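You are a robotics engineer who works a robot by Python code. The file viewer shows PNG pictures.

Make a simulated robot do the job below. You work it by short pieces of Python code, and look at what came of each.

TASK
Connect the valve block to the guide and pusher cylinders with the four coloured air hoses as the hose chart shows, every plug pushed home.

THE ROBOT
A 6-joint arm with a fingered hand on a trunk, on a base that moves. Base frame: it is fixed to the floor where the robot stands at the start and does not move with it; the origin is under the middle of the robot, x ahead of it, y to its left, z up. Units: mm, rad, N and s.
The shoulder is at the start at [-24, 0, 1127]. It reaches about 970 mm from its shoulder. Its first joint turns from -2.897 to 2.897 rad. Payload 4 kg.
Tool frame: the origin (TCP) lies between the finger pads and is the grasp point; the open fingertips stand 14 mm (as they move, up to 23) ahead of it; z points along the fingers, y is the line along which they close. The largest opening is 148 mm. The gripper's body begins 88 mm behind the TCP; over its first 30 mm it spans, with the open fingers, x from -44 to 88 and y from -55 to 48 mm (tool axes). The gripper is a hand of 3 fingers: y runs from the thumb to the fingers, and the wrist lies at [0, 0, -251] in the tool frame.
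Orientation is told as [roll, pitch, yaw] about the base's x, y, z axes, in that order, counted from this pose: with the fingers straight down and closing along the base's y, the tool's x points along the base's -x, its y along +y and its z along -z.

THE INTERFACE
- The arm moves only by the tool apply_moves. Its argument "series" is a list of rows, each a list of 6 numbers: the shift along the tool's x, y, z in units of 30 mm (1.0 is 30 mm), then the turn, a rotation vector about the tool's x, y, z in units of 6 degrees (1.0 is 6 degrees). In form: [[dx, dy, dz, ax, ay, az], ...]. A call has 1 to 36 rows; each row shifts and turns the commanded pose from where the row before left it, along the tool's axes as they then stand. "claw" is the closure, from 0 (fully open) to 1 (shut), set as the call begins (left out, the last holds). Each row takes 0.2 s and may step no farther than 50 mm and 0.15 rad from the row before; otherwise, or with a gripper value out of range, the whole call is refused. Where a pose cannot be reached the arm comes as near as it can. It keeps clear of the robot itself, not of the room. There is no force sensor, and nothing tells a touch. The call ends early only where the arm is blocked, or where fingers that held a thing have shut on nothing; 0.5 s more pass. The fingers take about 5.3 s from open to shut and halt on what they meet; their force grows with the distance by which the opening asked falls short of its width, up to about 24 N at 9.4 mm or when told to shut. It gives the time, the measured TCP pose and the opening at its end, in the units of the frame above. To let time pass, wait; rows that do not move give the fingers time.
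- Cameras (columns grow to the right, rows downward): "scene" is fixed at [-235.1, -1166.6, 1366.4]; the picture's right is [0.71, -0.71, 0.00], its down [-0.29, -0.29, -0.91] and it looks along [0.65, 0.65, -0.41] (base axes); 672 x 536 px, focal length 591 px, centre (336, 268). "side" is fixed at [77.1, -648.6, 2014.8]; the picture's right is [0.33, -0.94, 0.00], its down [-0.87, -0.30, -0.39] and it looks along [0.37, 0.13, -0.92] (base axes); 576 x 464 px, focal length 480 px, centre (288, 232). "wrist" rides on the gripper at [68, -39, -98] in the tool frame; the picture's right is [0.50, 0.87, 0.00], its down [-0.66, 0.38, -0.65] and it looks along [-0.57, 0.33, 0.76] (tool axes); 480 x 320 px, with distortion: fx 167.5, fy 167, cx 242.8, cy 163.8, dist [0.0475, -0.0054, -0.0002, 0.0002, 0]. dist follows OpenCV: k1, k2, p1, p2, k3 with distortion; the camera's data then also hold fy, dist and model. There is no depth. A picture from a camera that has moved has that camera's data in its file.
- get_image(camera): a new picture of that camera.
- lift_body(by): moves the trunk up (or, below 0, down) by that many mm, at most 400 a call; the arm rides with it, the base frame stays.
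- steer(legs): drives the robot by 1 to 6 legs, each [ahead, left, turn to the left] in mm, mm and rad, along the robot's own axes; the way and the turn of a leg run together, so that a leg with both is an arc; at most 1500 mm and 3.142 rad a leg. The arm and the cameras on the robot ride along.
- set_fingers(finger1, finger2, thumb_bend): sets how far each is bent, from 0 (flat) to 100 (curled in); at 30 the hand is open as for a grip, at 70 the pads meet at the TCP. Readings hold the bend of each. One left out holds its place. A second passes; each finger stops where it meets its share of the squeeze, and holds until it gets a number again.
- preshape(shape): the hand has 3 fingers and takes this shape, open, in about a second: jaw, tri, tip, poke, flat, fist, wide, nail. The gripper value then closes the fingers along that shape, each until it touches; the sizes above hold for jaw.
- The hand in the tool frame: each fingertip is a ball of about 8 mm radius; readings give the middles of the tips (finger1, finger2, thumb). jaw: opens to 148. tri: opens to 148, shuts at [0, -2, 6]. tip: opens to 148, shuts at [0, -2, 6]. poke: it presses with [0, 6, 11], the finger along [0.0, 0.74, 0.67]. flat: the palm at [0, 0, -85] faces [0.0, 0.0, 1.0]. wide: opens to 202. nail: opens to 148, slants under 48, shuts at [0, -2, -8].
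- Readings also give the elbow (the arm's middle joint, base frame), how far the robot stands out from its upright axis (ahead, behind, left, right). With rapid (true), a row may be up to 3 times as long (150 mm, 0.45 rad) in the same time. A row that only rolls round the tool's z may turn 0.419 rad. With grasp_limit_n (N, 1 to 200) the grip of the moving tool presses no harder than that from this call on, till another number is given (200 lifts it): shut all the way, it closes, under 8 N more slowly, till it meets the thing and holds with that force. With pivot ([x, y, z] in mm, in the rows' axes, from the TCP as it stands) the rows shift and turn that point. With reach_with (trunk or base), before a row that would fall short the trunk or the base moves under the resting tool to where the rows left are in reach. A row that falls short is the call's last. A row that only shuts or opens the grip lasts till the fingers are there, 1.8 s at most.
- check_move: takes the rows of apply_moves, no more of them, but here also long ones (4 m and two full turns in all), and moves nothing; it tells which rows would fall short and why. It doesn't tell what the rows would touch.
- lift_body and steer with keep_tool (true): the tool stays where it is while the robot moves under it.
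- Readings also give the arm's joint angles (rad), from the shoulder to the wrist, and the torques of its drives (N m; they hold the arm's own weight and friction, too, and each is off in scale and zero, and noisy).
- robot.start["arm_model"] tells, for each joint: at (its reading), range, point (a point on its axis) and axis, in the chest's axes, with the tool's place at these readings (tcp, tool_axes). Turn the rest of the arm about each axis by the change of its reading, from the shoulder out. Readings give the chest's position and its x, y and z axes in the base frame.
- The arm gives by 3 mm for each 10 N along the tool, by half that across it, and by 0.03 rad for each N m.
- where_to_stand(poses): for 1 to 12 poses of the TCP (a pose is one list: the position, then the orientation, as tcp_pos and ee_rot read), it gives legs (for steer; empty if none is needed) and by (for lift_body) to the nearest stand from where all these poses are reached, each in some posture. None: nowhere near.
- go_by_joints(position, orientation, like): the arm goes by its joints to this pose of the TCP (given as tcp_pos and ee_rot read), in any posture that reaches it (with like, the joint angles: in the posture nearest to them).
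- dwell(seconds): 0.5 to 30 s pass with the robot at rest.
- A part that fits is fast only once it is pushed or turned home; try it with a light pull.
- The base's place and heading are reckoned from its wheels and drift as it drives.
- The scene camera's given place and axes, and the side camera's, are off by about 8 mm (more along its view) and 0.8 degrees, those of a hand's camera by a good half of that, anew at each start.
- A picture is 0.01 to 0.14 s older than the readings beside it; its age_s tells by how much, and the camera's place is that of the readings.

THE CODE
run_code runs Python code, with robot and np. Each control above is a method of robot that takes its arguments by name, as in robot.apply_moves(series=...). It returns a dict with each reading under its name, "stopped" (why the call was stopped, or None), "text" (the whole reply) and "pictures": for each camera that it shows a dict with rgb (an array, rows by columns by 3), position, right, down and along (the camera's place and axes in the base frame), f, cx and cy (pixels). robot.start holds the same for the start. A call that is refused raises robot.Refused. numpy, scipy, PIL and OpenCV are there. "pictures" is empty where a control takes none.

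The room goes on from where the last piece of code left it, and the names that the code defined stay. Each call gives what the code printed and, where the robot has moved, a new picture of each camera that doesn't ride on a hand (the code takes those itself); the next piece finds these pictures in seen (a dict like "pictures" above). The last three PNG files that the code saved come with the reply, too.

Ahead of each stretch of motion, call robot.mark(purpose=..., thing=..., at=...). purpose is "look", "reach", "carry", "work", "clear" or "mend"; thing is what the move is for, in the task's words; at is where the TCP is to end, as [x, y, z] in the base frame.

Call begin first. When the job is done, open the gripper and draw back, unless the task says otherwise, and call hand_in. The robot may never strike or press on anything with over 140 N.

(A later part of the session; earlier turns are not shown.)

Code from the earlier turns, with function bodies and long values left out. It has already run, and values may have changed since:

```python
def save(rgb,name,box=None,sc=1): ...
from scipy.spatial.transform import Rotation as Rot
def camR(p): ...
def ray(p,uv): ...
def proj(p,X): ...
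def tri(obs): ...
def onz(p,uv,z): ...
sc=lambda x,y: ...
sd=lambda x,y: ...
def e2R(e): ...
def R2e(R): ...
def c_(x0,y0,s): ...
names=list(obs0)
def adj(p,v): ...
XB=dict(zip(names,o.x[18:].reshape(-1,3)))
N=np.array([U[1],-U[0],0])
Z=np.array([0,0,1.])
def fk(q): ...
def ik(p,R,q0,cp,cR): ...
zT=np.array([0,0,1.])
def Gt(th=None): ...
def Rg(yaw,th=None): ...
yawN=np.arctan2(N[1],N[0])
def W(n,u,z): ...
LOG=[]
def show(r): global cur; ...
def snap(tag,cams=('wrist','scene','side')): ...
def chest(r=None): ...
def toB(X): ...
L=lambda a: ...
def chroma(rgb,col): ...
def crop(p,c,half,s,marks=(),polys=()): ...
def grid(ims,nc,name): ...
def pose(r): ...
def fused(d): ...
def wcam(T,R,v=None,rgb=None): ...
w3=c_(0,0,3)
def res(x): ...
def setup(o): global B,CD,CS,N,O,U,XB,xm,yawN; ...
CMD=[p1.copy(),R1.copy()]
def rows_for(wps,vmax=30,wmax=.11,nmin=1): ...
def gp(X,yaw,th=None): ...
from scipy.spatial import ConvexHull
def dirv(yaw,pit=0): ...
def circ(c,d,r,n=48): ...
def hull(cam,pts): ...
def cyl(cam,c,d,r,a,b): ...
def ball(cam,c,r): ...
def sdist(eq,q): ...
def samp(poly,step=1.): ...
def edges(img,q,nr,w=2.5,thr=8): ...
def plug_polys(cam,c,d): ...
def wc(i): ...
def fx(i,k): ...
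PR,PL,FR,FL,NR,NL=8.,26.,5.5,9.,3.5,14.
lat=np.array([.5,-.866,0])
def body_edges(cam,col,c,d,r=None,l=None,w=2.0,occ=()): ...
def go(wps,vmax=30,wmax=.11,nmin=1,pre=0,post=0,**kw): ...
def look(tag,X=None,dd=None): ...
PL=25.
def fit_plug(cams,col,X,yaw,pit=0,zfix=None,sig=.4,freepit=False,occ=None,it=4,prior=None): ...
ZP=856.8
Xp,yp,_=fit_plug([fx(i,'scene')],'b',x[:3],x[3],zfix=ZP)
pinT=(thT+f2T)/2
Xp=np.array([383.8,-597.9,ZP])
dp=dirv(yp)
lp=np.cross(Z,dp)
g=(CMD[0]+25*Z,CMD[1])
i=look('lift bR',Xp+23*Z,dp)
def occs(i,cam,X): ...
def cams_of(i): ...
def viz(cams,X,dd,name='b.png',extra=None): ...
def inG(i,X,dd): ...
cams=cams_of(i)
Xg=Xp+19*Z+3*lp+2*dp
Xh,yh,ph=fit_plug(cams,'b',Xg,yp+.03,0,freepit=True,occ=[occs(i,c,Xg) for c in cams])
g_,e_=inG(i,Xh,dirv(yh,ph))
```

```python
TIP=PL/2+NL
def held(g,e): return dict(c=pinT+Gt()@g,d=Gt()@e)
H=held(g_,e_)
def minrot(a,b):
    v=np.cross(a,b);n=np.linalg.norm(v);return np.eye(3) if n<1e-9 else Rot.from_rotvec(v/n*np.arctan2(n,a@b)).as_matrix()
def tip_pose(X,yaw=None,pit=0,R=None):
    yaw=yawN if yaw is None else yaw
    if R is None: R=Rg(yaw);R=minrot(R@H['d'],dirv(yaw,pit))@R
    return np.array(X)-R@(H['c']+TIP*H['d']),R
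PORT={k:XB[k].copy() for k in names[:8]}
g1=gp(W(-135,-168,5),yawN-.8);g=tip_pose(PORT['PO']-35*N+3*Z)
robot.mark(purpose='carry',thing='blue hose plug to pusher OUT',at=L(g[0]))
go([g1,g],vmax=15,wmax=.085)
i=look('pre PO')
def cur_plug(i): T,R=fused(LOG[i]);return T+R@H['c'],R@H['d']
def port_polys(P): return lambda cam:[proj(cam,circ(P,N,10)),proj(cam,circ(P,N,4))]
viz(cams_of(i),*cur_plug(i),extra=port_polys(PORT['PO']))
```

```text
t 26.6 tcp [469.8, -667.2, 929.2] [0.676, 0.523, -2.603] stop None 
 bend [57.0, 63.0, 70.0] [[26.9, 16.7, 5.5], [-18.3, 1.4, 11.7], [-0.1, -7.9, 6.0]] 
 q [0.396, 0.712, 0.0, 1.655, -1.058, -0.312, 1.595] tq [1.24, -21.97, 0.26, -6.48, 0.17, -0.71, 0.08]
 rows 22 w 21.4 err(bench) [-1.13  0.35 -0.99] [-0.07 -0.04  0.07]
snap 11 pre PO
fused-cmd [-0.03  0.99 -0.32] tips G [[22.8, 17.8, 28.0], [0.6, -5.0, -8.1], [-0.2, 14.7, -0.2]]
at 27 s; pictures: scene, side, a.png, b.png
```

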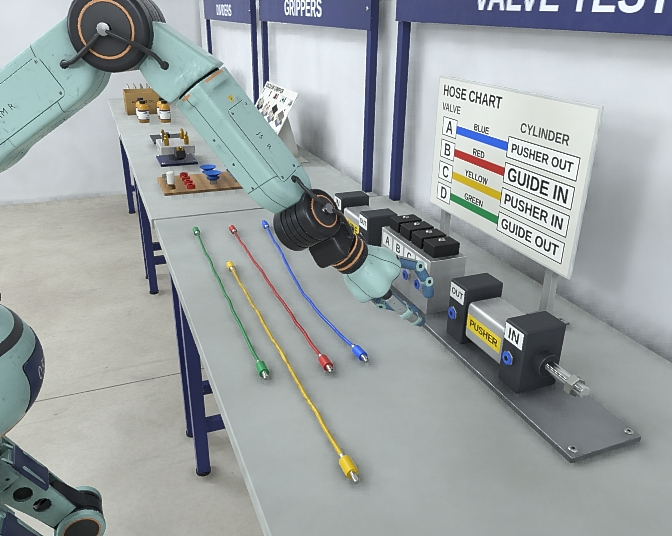

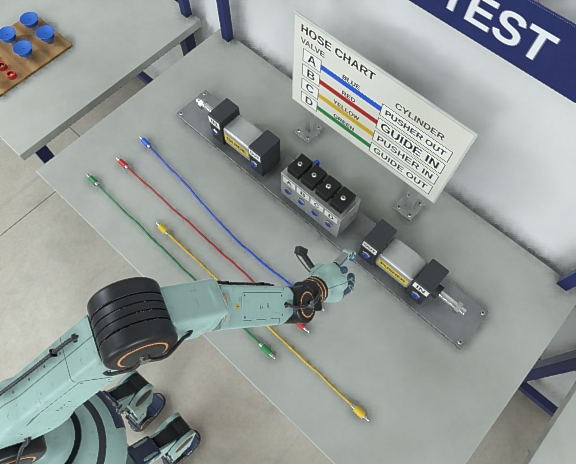

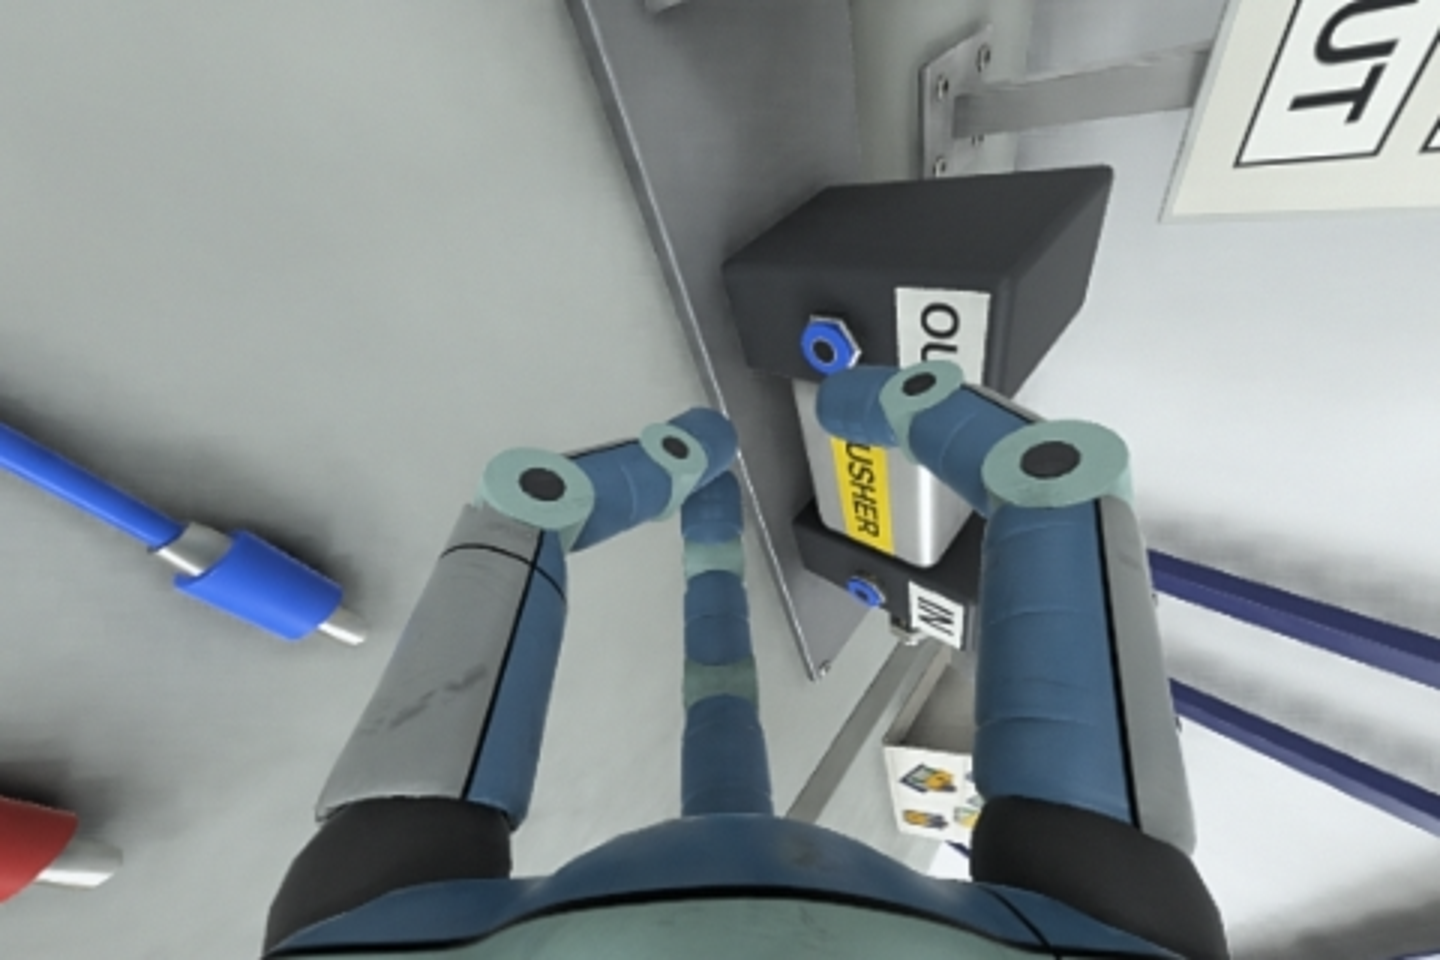

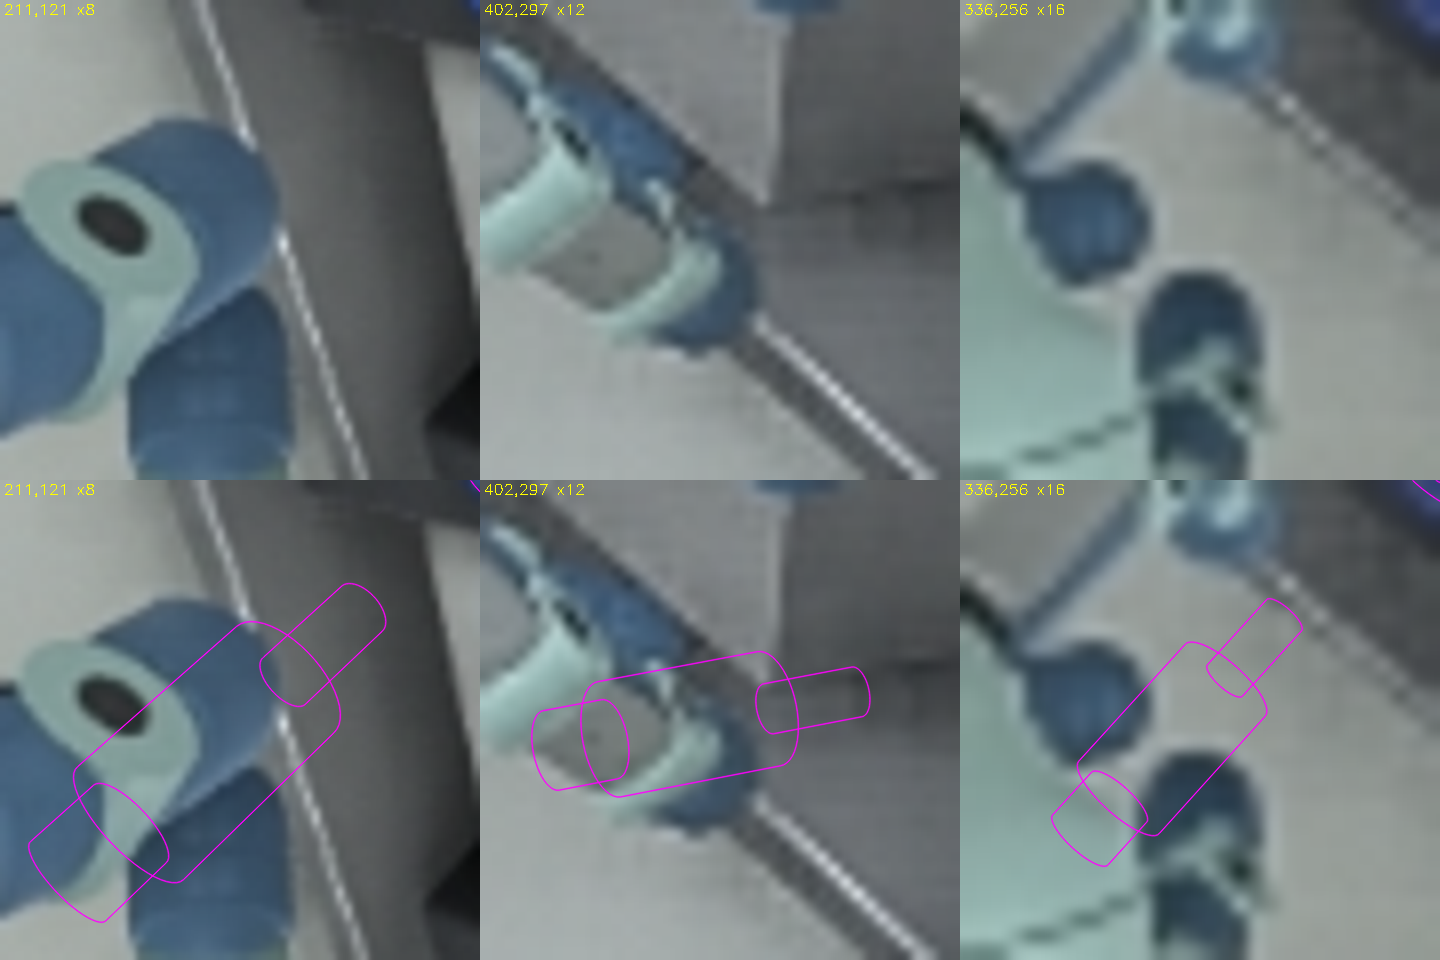

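```python
c=wcam(np.zeros(3),np.eye(3));a30=dirv(np.pi/6)
for nm,uv,hw in [('61 dj',(613,420),8),('61 kn',(454,461),9),('67 dj',(649,436),8),('67 kn',(508,474),9),('70 dj',(675,447),8),('70 kn',(542,484),9)]:
    o_,d_=ray(c,w3(*uv));print('thumb',nm,o_+d_*(hw-o_[0])/d_[0])
for nm,uv,hw in [('61 dj',(885,396),8),('61 kn',(1013,465),9),('67 dj',(838,415),8),('67 kn',(957,477),9),('sq dj',(828,420),8),('sq kn',(953,477),9)]:
    o_,d_=ray(c,w3(*uv));X=o_+d_*(hw-o_@lat)/(d_@lat);print('f1',nm,X@a30,X[2])
o_,d_=ray(c,w3(454,461));X=o_+d_*(9-o_[0])/d_[0]
for uv in [(384,461),(517,470)]:
    o_,d_=ray(c,w3(*uv));print('knuckle radius',np.linalg.norm(o_+d_*(9-o_[0])/d_[0]-X))
cams=cams_of(11);X=onz(cams[1],(360,353),ZP)
Xp,yp,_=fit_plug(cams[:2],'b',X,yawN-1.4,it=6)
viz(cams,Xp,dirv(yp))
grid([crop(cams[0],proj(cams[0],PORT[k]),20,14,[proj(cams[0],PORT[k])],port_polys(PORT[k])(cams[0])) for k in ('PO','PI')],2,'c.png')
```

```text
thumb 61 dj [  8.   -33.35 -12.36]
thumb 61 kn [  9.   -53.06 -40.09]
thumb 67 dj [  8.   -25.42 -12.3 ]
thumb 67 kn [  9.   -45.82 -38.64]
thumb 70 dj [  8.   -19.44 -12.07]
thumb 70 kn [  9.   -40.76 -38.03]
f1 61 dj 39.77284818517721 -8.50134910772043
f1 61 kn 51.796178193952514 -40.18450495367142
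f1 67 dj 29.767988367356118 -7.679867254573139
f1 67 kn 44.467163305888505 -38.475394177019076
f1 sq dj 27.477570193962134 -7.831549034763981
f1 sq kn 43.96781019665648 -38.17042279818595
knuckle radius 8.360624059205751
knuckle radius 8.639545601700231
plug [ 390.24 -620.55  856.59] [-159.48 -171.69  -54.45] yaw -85.71989115057417 pit -0.0009714796945271642 off [-0.19  0.12  0.38 -0.24] [107, 23]
at 27 s; pictures: b.png, c.png
```

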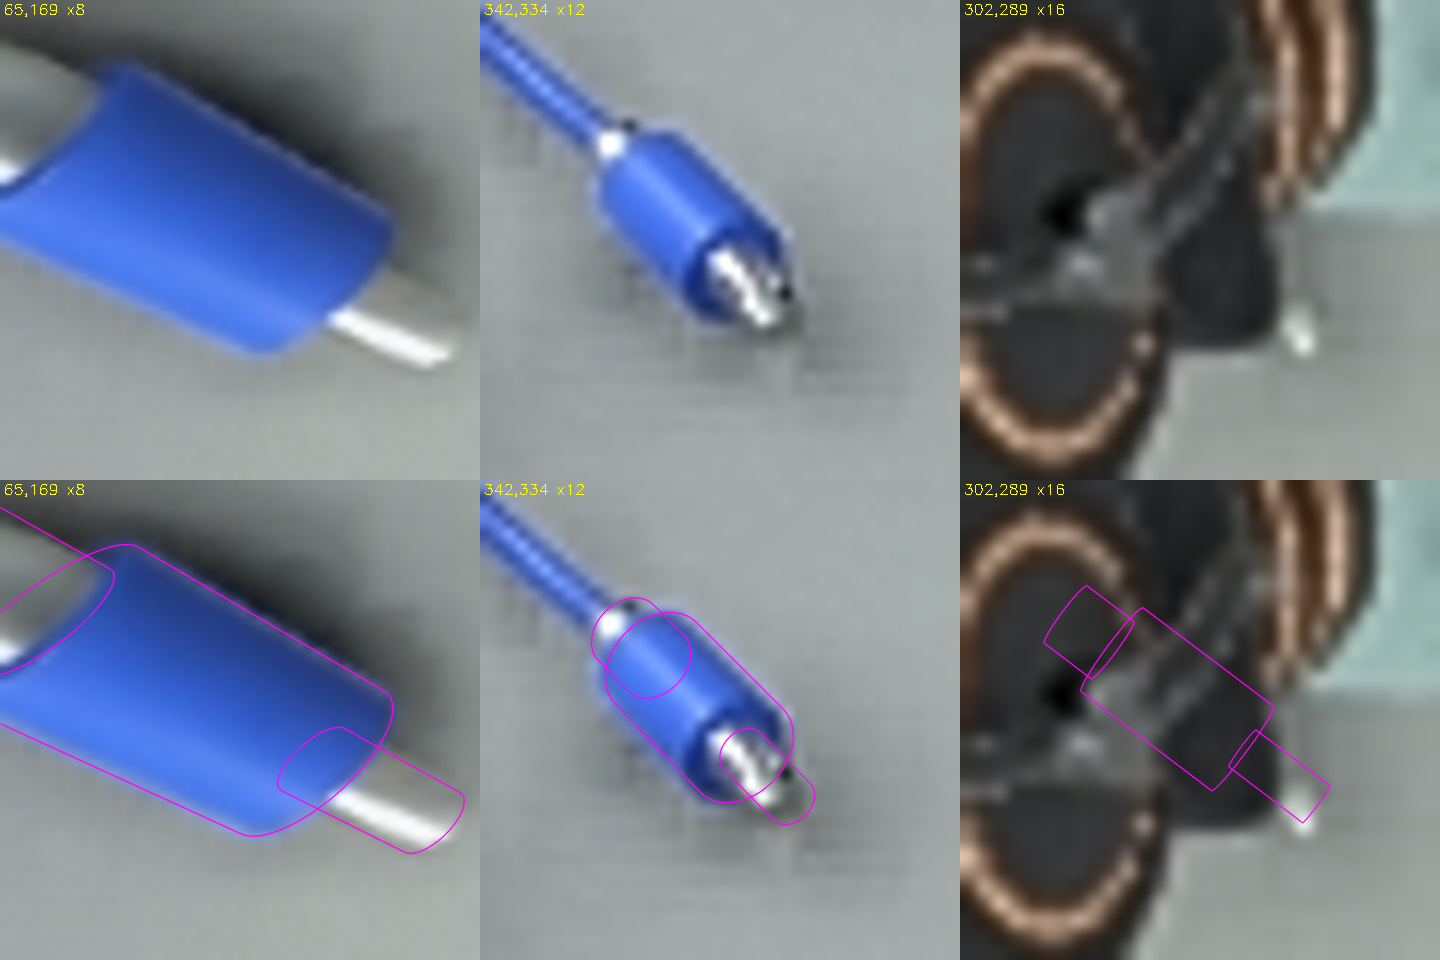

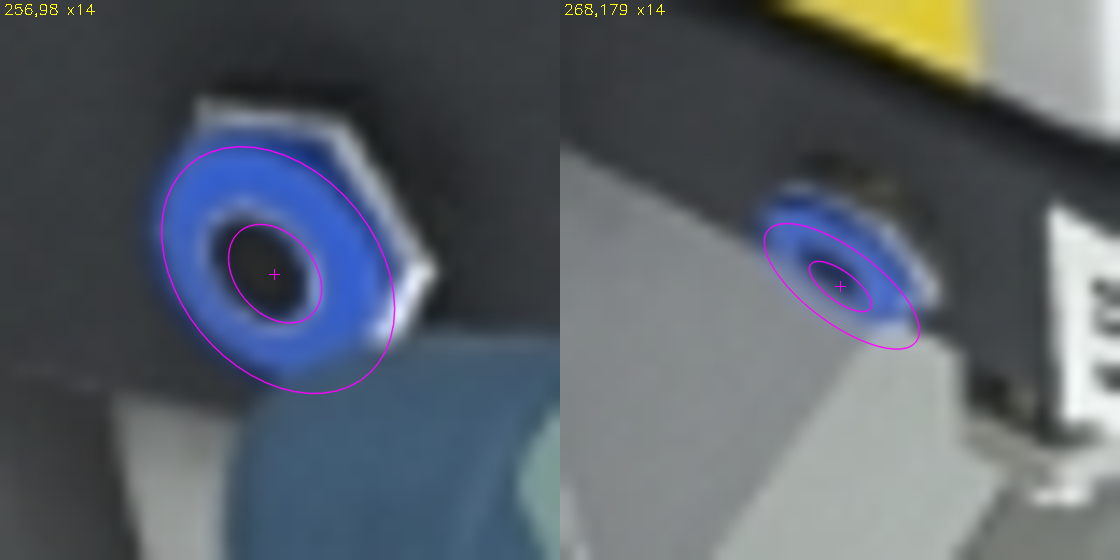

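```python
aT=dirv(np.pi/6);leftT=np.cross(aT,zT);pinT=-8.8*aT+6*zT;TH=np.radians(64);ZP=856.7
dp=dirv(yp);Xp[2]=ZP;BACK=4.
g0=gp(Xp-BACK*dp+35*Z,yp+.1);g=gp(Xp-BACK*dp+5.3*Z,yp)
print(ik(*g,[0,.9,0,1.4,2,-1.1,.3],*chest()))
robot.mark(purpose='mend',thing='blue hose plug',at=L(g[0]))
go([g0,g],vmax=11,wmax=.11,claw=0.77,grasp_limit_n=4)
i=look('at bR',Xp,dp)
cams=cams_of(i);X_,y_,p_=fit_plug(cams,'b',Xp,yp,occ=[occs(i,c,Xp) for c in cams]);inG(i,X_,dirv(y_))
```

```text
(array([-0.03,  1.01,  0.  ,  1.42,  1.8 , -1.18,  0.41]), np.float64(3.3223748847417877e-13))
t 31.0 tcp [391.3, -613.4, 872.6] [0.796, 0.892, 2.152] stop None 
 bend [61.0, 61.0, 61.0] [[20.6, 12.2, 6.8], [-20.9, 12.7, 6.0], [-0.4, -24.2, 5.4]] 
 q [-0.033, 1.005, 0.0, 1.424, 1.805, -1.182, 0.412] tq [0.95, -22.58, 0.2, -5.1, -0.41, -0.47, 0.05]
 rows 21 w 33.9 err(bench) [-1.49  1.45  0.06] [ 0.06 -0.03  0.06]
snap 12 at bR
fused-cmd [-0.72  0.64  0.13] tips G [[15.1, -0.3, 29.1], [-1.3, -21.4, -2.7], [-2.1, 20.8, -3.0]]
plug [ 388.34 -620.21  857.27] [-161.35 -172.15  -53.77] yaw -86.03921696642698 pit 0.0005971529794525227 off [-0.05 -0.13 -0.31 -0.06  0.01 -0.02] [63, 23, 6]
in G [ 5.   -1.23 -4.86] yaw -0.3 pit 0.0 tip [31.5  -1.39 -4.85]
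at 31 s; pictures: scene, side, a.png, b.png
```

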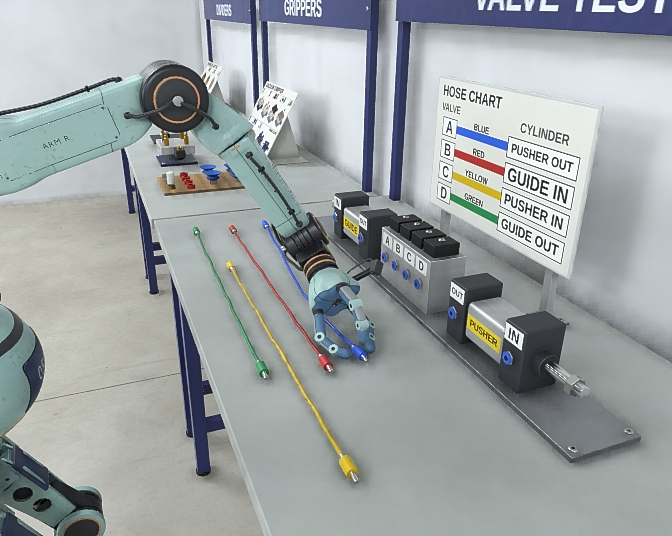

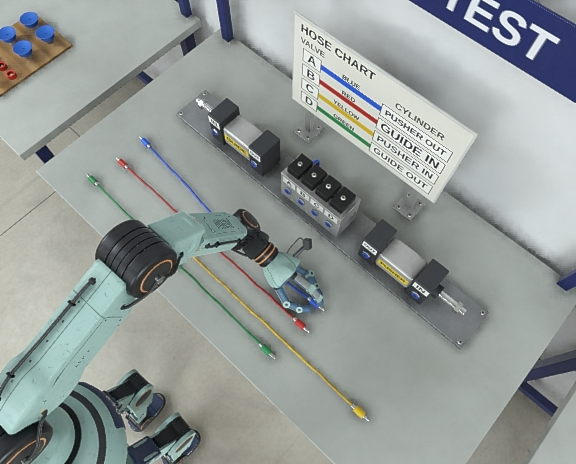

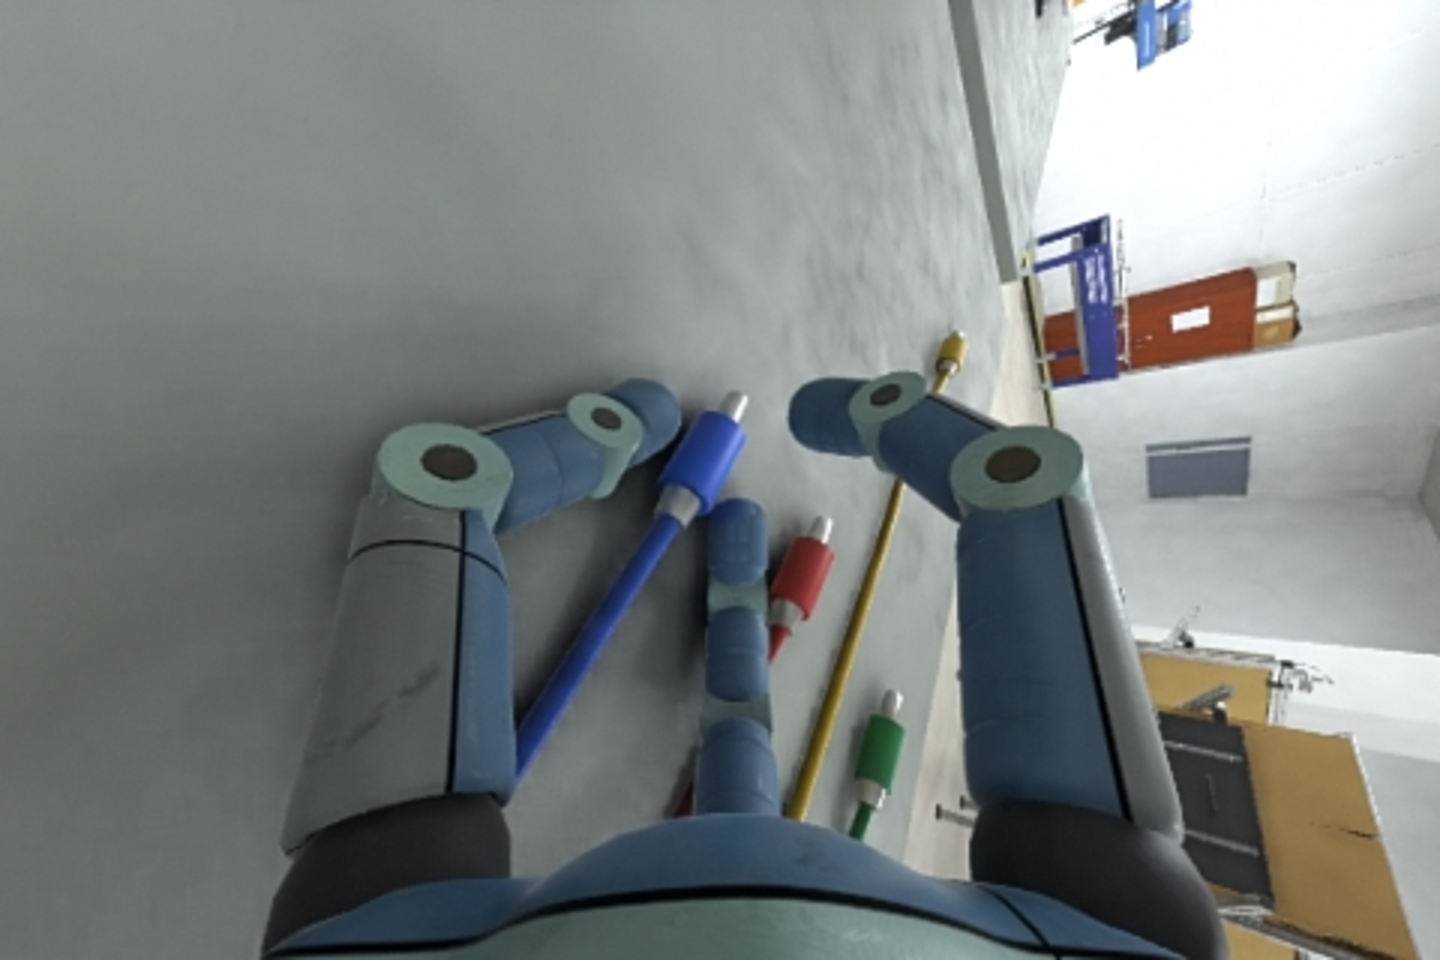

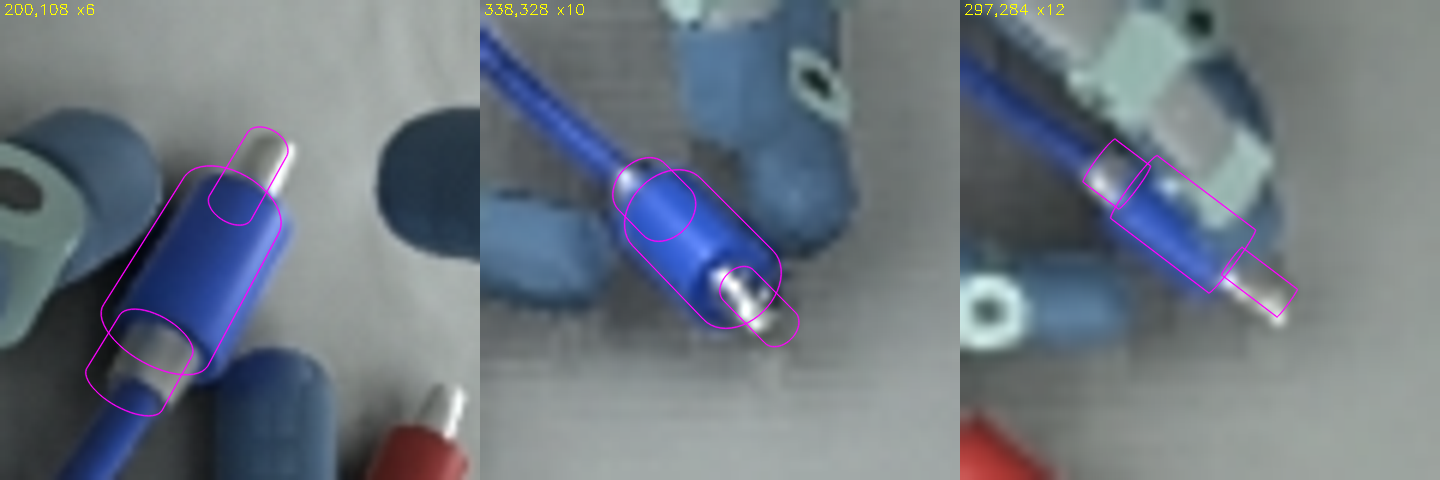

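```python
lp=np.cross(Z,dp)
go([(CMD[0]-4.0*Z-1.0*lp,CMD[1])],nmin=3,post=3,claw=0.92,grasp_limit_n=4)
i=look('grip bR',X_,dp)
def measure(i,col,X,y,p=0,show_=True,extra=None):
    cams=cams_of(i);X,y,p=fit_plug(cams,col,X,y,p,freepit=True,occ=[occs(i,c,X) for c in cams]);g,e=inG(i,X,dirv(y,p))
    for t in ((np.array(LOG[i]['r']['fingertips'])-pinT)@Gt()):
        v=t-g;v2=v-e*(v@e);print('  tip along',round(v@e,1),v2,round(np.linalg.norm(v2),1))
    if show_: viz(cams,X,dirv(y,p),extra=extra)
    return X,y,p,g,e
m=measure(i,'b',X_,y_)
```

```text
t 32.4 tcp [390.7, -614.7, 868.3] [0.796, 0.892, 2.152] stop None 
 bend [68.0, 66.0, 65.0] [[11.4, 6.8, 4.0], [-13.1, 9.7, 4.8], [0.2, -16.0, 5.8]] 
 q [-0.031, 1.011, 0.0, 1.428, 1.799, -1.178, 0.421] tq [0.51, -23.25, 0.34, -4.93, -0.45, -0.74, 0.07]
 rows 6 w 19.6 err(bench) [-0.52  0.09 -0.24] [ 0.06 -0.03  0.06]
snap 13 grip bR
fused-cmd [-1.22 -0.21  0.06] tips G [[7.9, -0.2, 20.7], [-0.1, -15.0, 2.6], [0.2, 14.0, 1.0]]
plug [ 386.6  -620.74  856.92] [-162.73 -173.33  -54.12] yaw -84.76546059071099 pit 0.14662690443978302 off [-0.01 -0.1  -0.34  0.06  0.07 -0.1 ] [33, 18, 2]
in G [ 5.27 -1.12 -1.14] yaw 0.9 pit 0.2 tip [31.77 -0.69 -1.07]
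  tip along 2.7 [-0.08  0.89 21.85] 21.9
  tip along -5.6 [  0.22 -13.73   3.76] 14.2
  tip along -4.8 [-0.26 15.16  2.12] 15.3
at 32 s; pictures: scene, side, a.png, b.png
```

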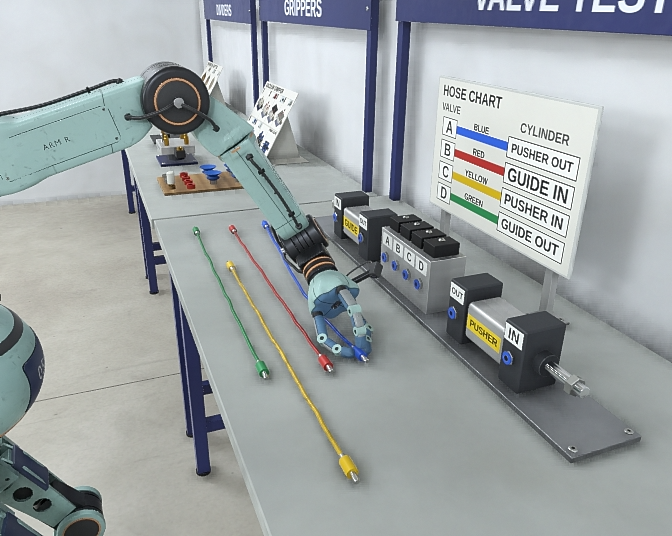

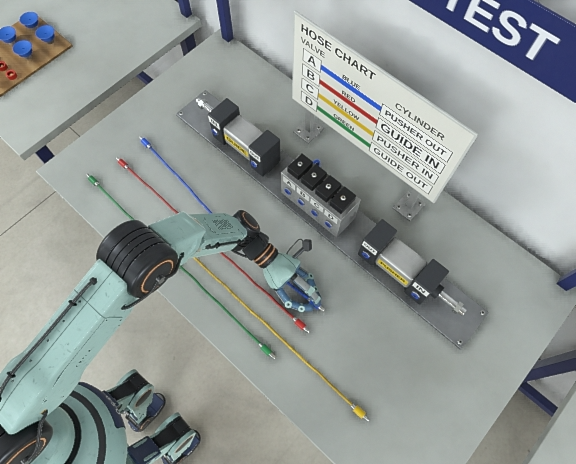

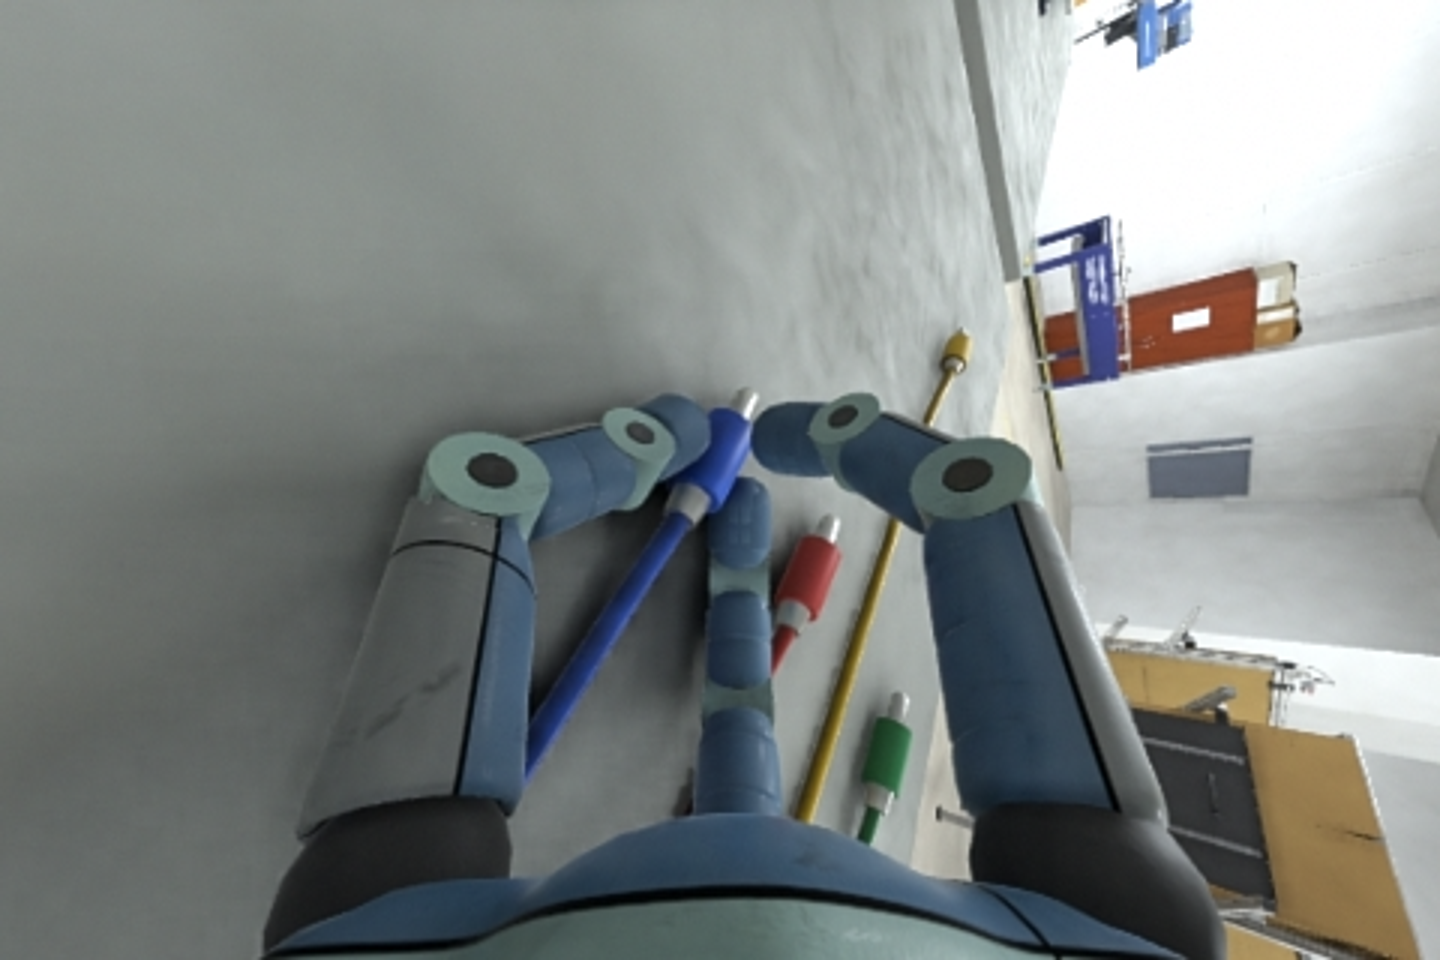

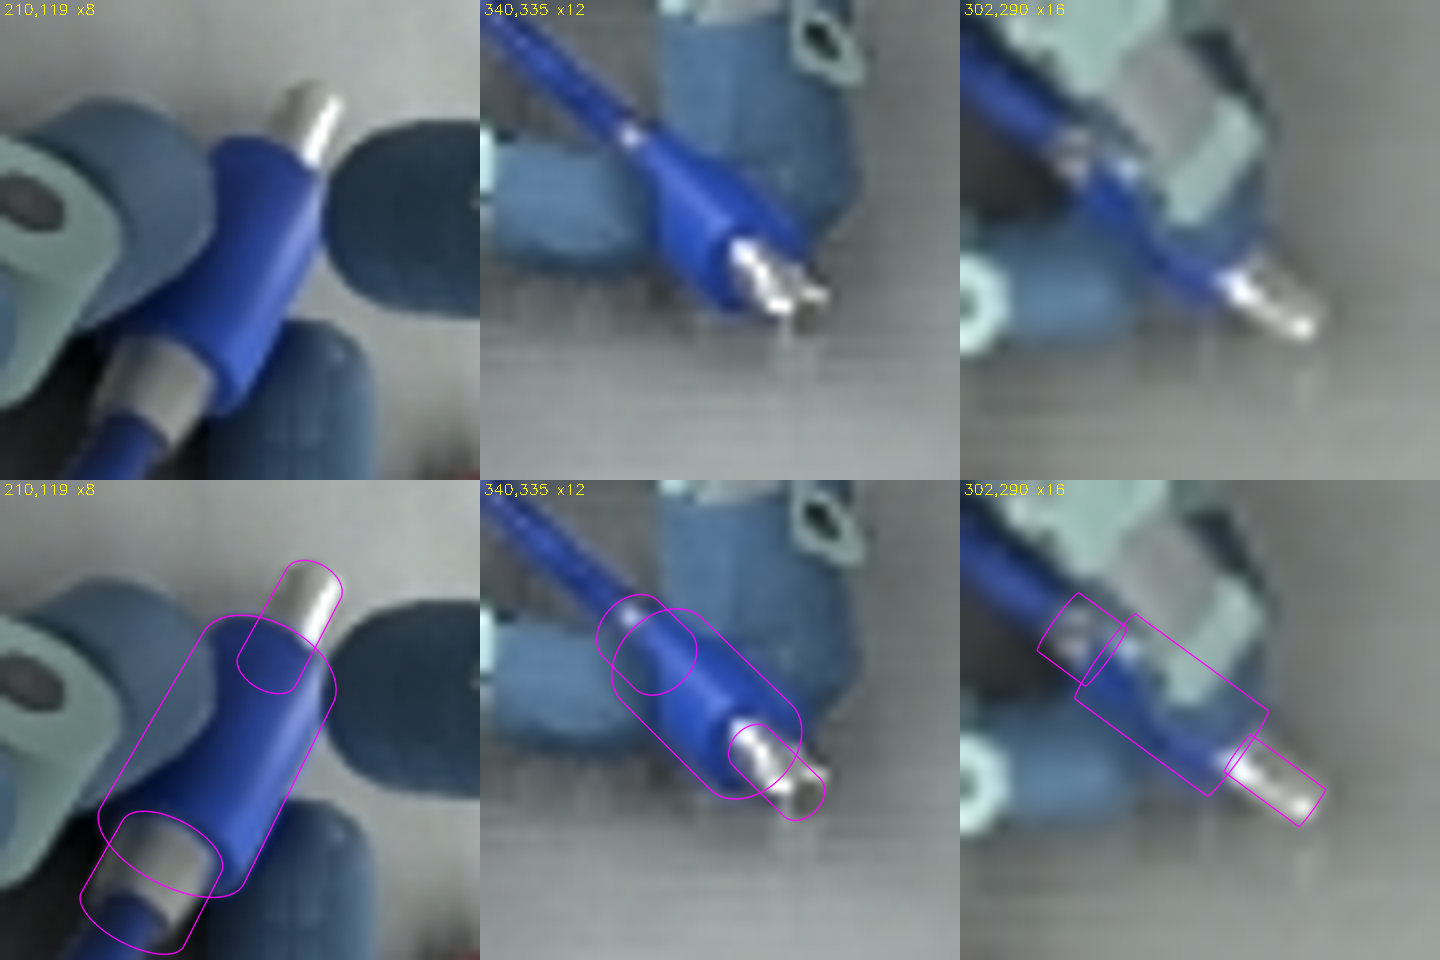

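```python
go([(CMD[0]-3.2*Z,CMD[1])],nmin=2,post=2)
i=look('seat bR');m=measure(i,'b',*m[:3])
```

```text
t 33.5 tcp [390.8, -614.9, 868.8] [0.799, 0.894, 2.152] stop None 
 bend [69.0, 67.0, 65.0] [[10.3, 6.5, 4.4], [-12.2, 10.0, 5.1], [0.3, -14.9, 5.5]] 
 q [-0.031, 1.016, 0.0, 1.421, 1.799, -1.178, 0.421] tq [0.57, -20.4, 0.22, -3.98, 0.22, 0.17, 0.03]
 rows 4 w 18.0 err(bench) [-0.35 -0.05  3.46] [-0.1  -0.07 -0.07]
snap 14 seat bR
fused-cmd [-0.11 -0.31  2.61] tips G [[7.8, -0.5, 19.5], [0.6, -14.8, 3.3], [0.3, 13.1, 1.7]]
plug [ 386.23 -621.62  857.07] [-162.72 -174.29  -53.97] yaw -84.02354710701015 pit 1.0505603924646978 off [-0.01 -0.08 -0.3   0.05  0.08 -0.11] [28, 16, 2]
in G [ 6.05 -2.3  -0.34] yaw 1.7 pit 1.0 tip [32.53 -1.5   0.13]
  tip along 2.1 [-0.4   1.76 19.86] 19.9
  tip along -5.7 [  0.3  -12.28   3.75] 12.8
  tip along -5.3 [-0.51 15.52  2.1 ] 15.7
at 34 s; pictures: scene, side, a.png, b.png
```

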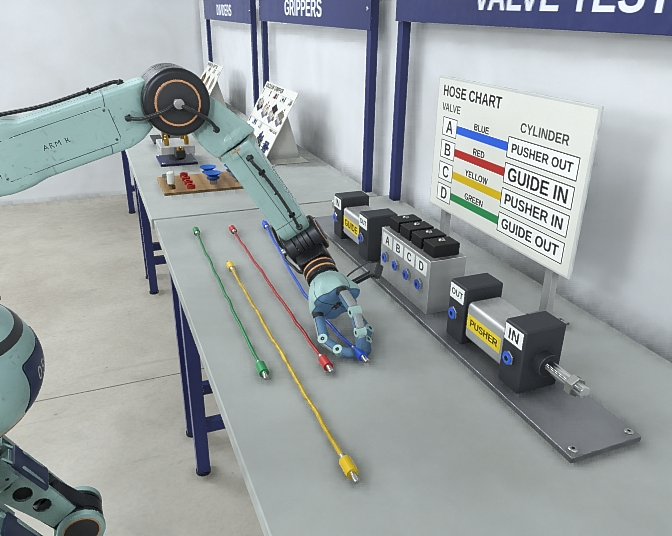

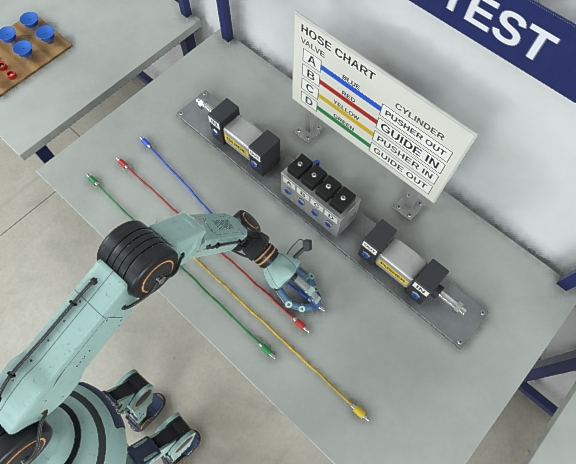

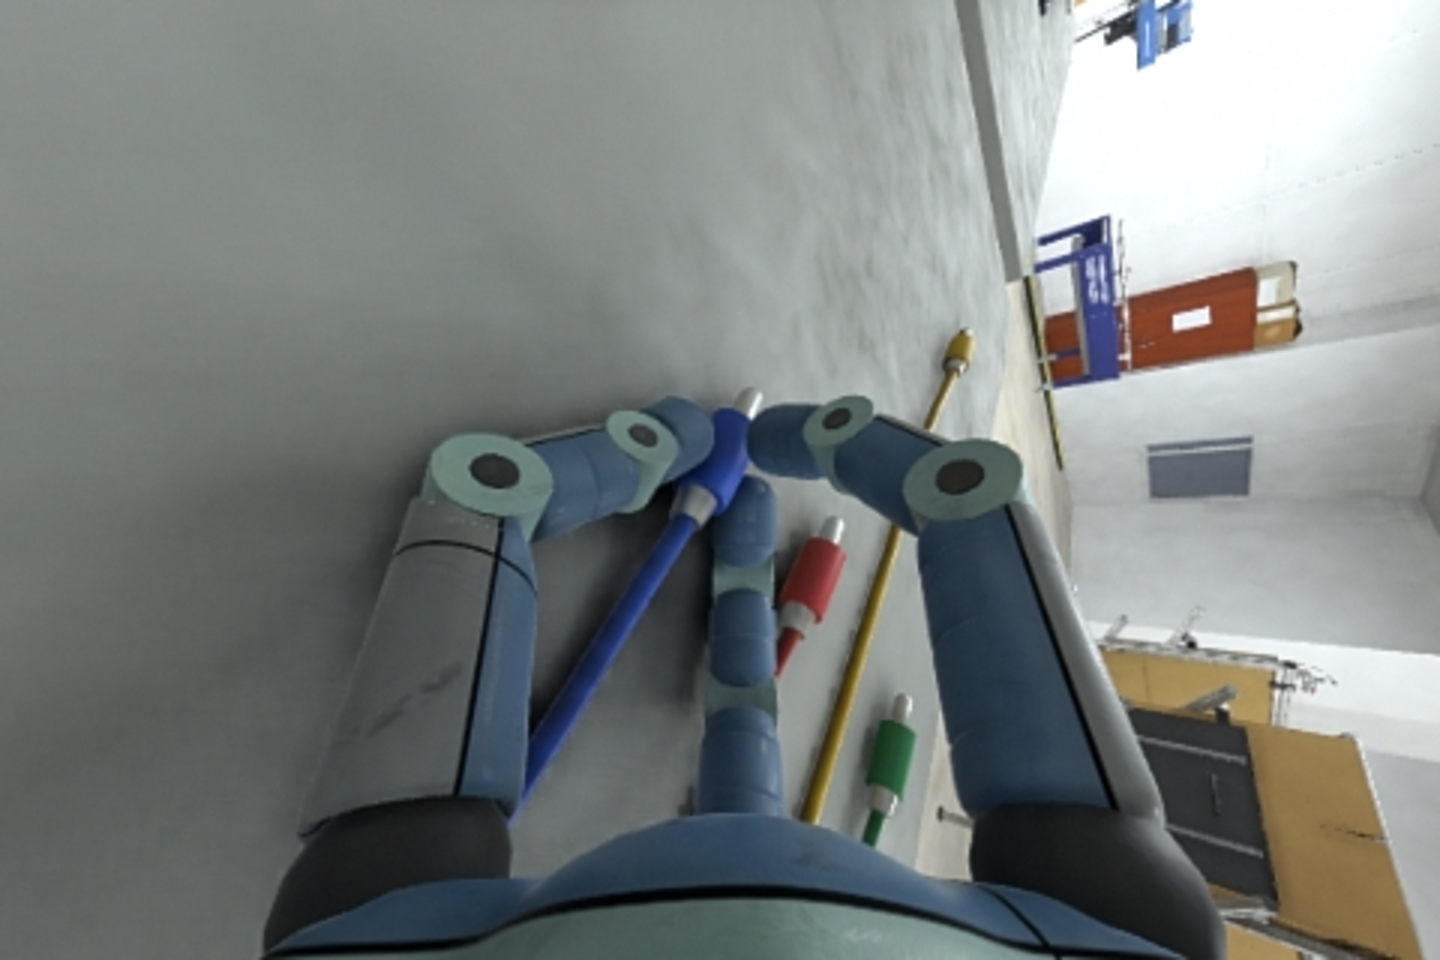

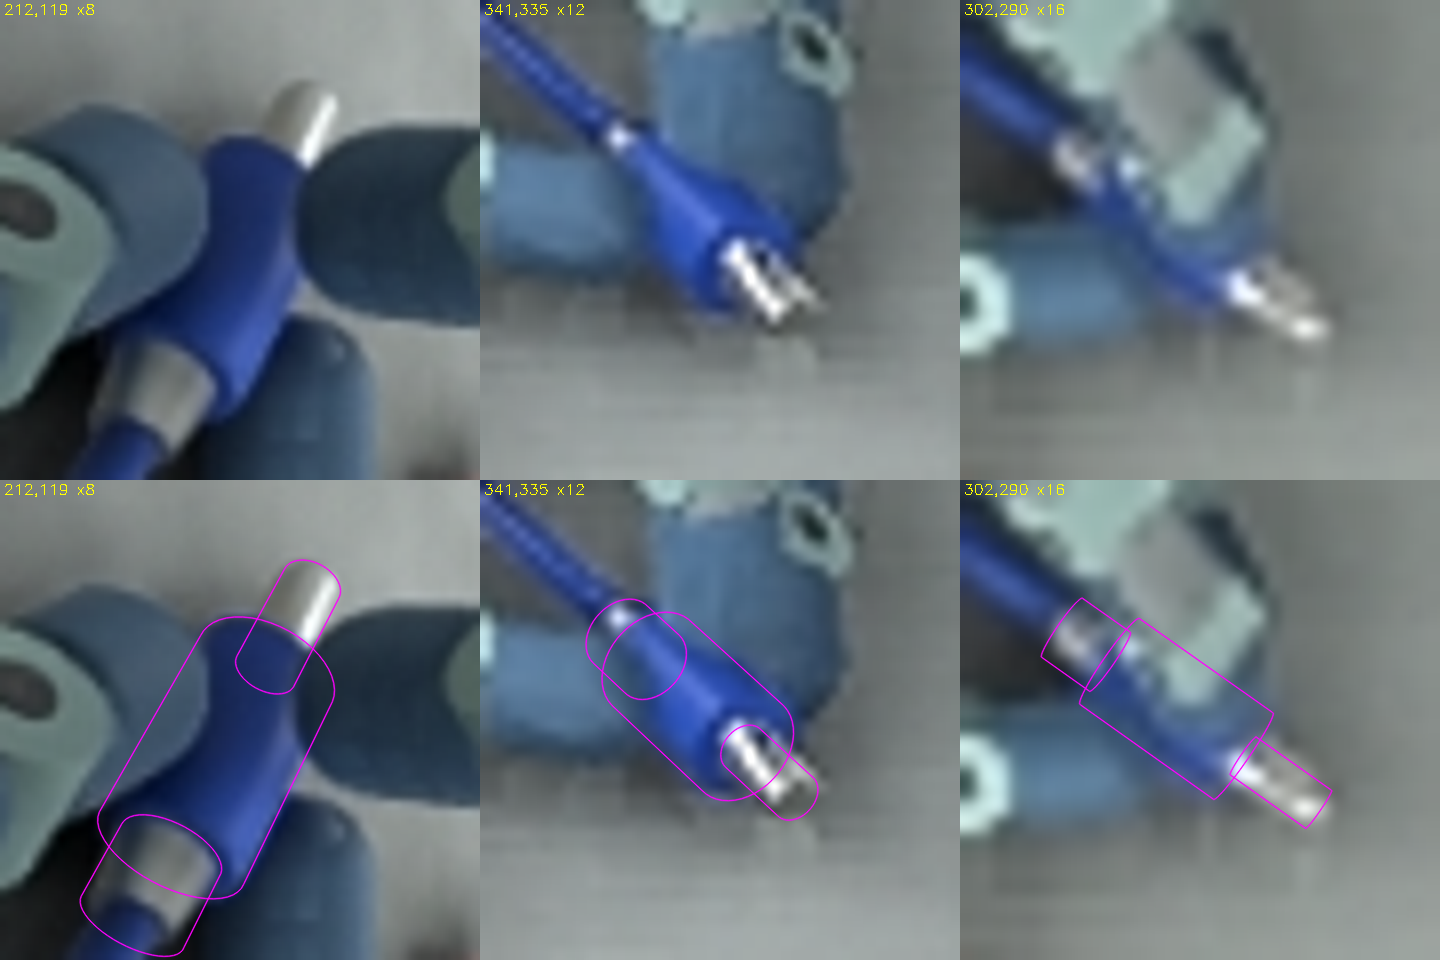

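```python
Xc=m[0].copy()
g0=(CMD[0]+10*Z,CMD[1]);g=gp(Xc-BACK*dp+14*Z+6*N,yp+.12)
robot.mark(purpose='carry',thing='blue hose plug',at=L(g[0]))
go([g0,g],vmax=8,wmax=.07)
H=held(m[3],m[4])
def meas_held(tag,col,extra=None):
    global H
    i=look(tag);X,d=cur_plug(i);m=measure(i,col,X,np.arctan2(d[1],d[0]),np.arcsin(d[2]),extra=extra);H=held(m[3],m[4]);return i,m
i,m=meas_held('lift','b')
```

```text
t 34.7 tcp [392.4, -618.7, 881.3] [0.797, 0.892, 2.271] stop None 
 bend [69.0, 66.0, 65.0] [[11.3, 5.3, 3.8], [-14.0, 7.6, 4.3], [0.0, -16.6, 6.0]] 
 q [-0.023, 0.942, 0.0, 1.548, 1.67, -1.103, 0.464] tq [0.58, -23.31, 0.29, -4.9, -0.47, -0.91, 0.07]
 rows 4 w 18.0 err(bench) [-0.93 -0.33 -0.31] [ 0.03 -0.01 -0.04]
snap 15 lift
fused-cmd [-0.66 -0.68 -0.57] tips G [[7.3, 1.1, 20.1], [-1.3, -13.6, 1.2], [0.2, 14.4, 0.4]]
plug [ 389.76 -625.46  868.54] [-157.93 -176.38  -42.5 ] yaw -80.89007533969121 pit 1.5817694423341402 off [ 0.02 -0.05 -0.15  0.11  0.05 -0.08] [32, 19, 3]
in G [ 5.25 -1.3  -1.96] yaw -2.1 pit 1.6 tip [31.72 -2.27 -1.21]
  tip along 2.6 [-0.53  2.46 21.94] 22.1
  tip along -6.0 [ -0.55 -12.5    3.3 ] 12.9
  tip along -5.5 [ 0.49 15.48  2.56] 15.7
at 35 s; pictures: scene, side, a.png, b.png
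```

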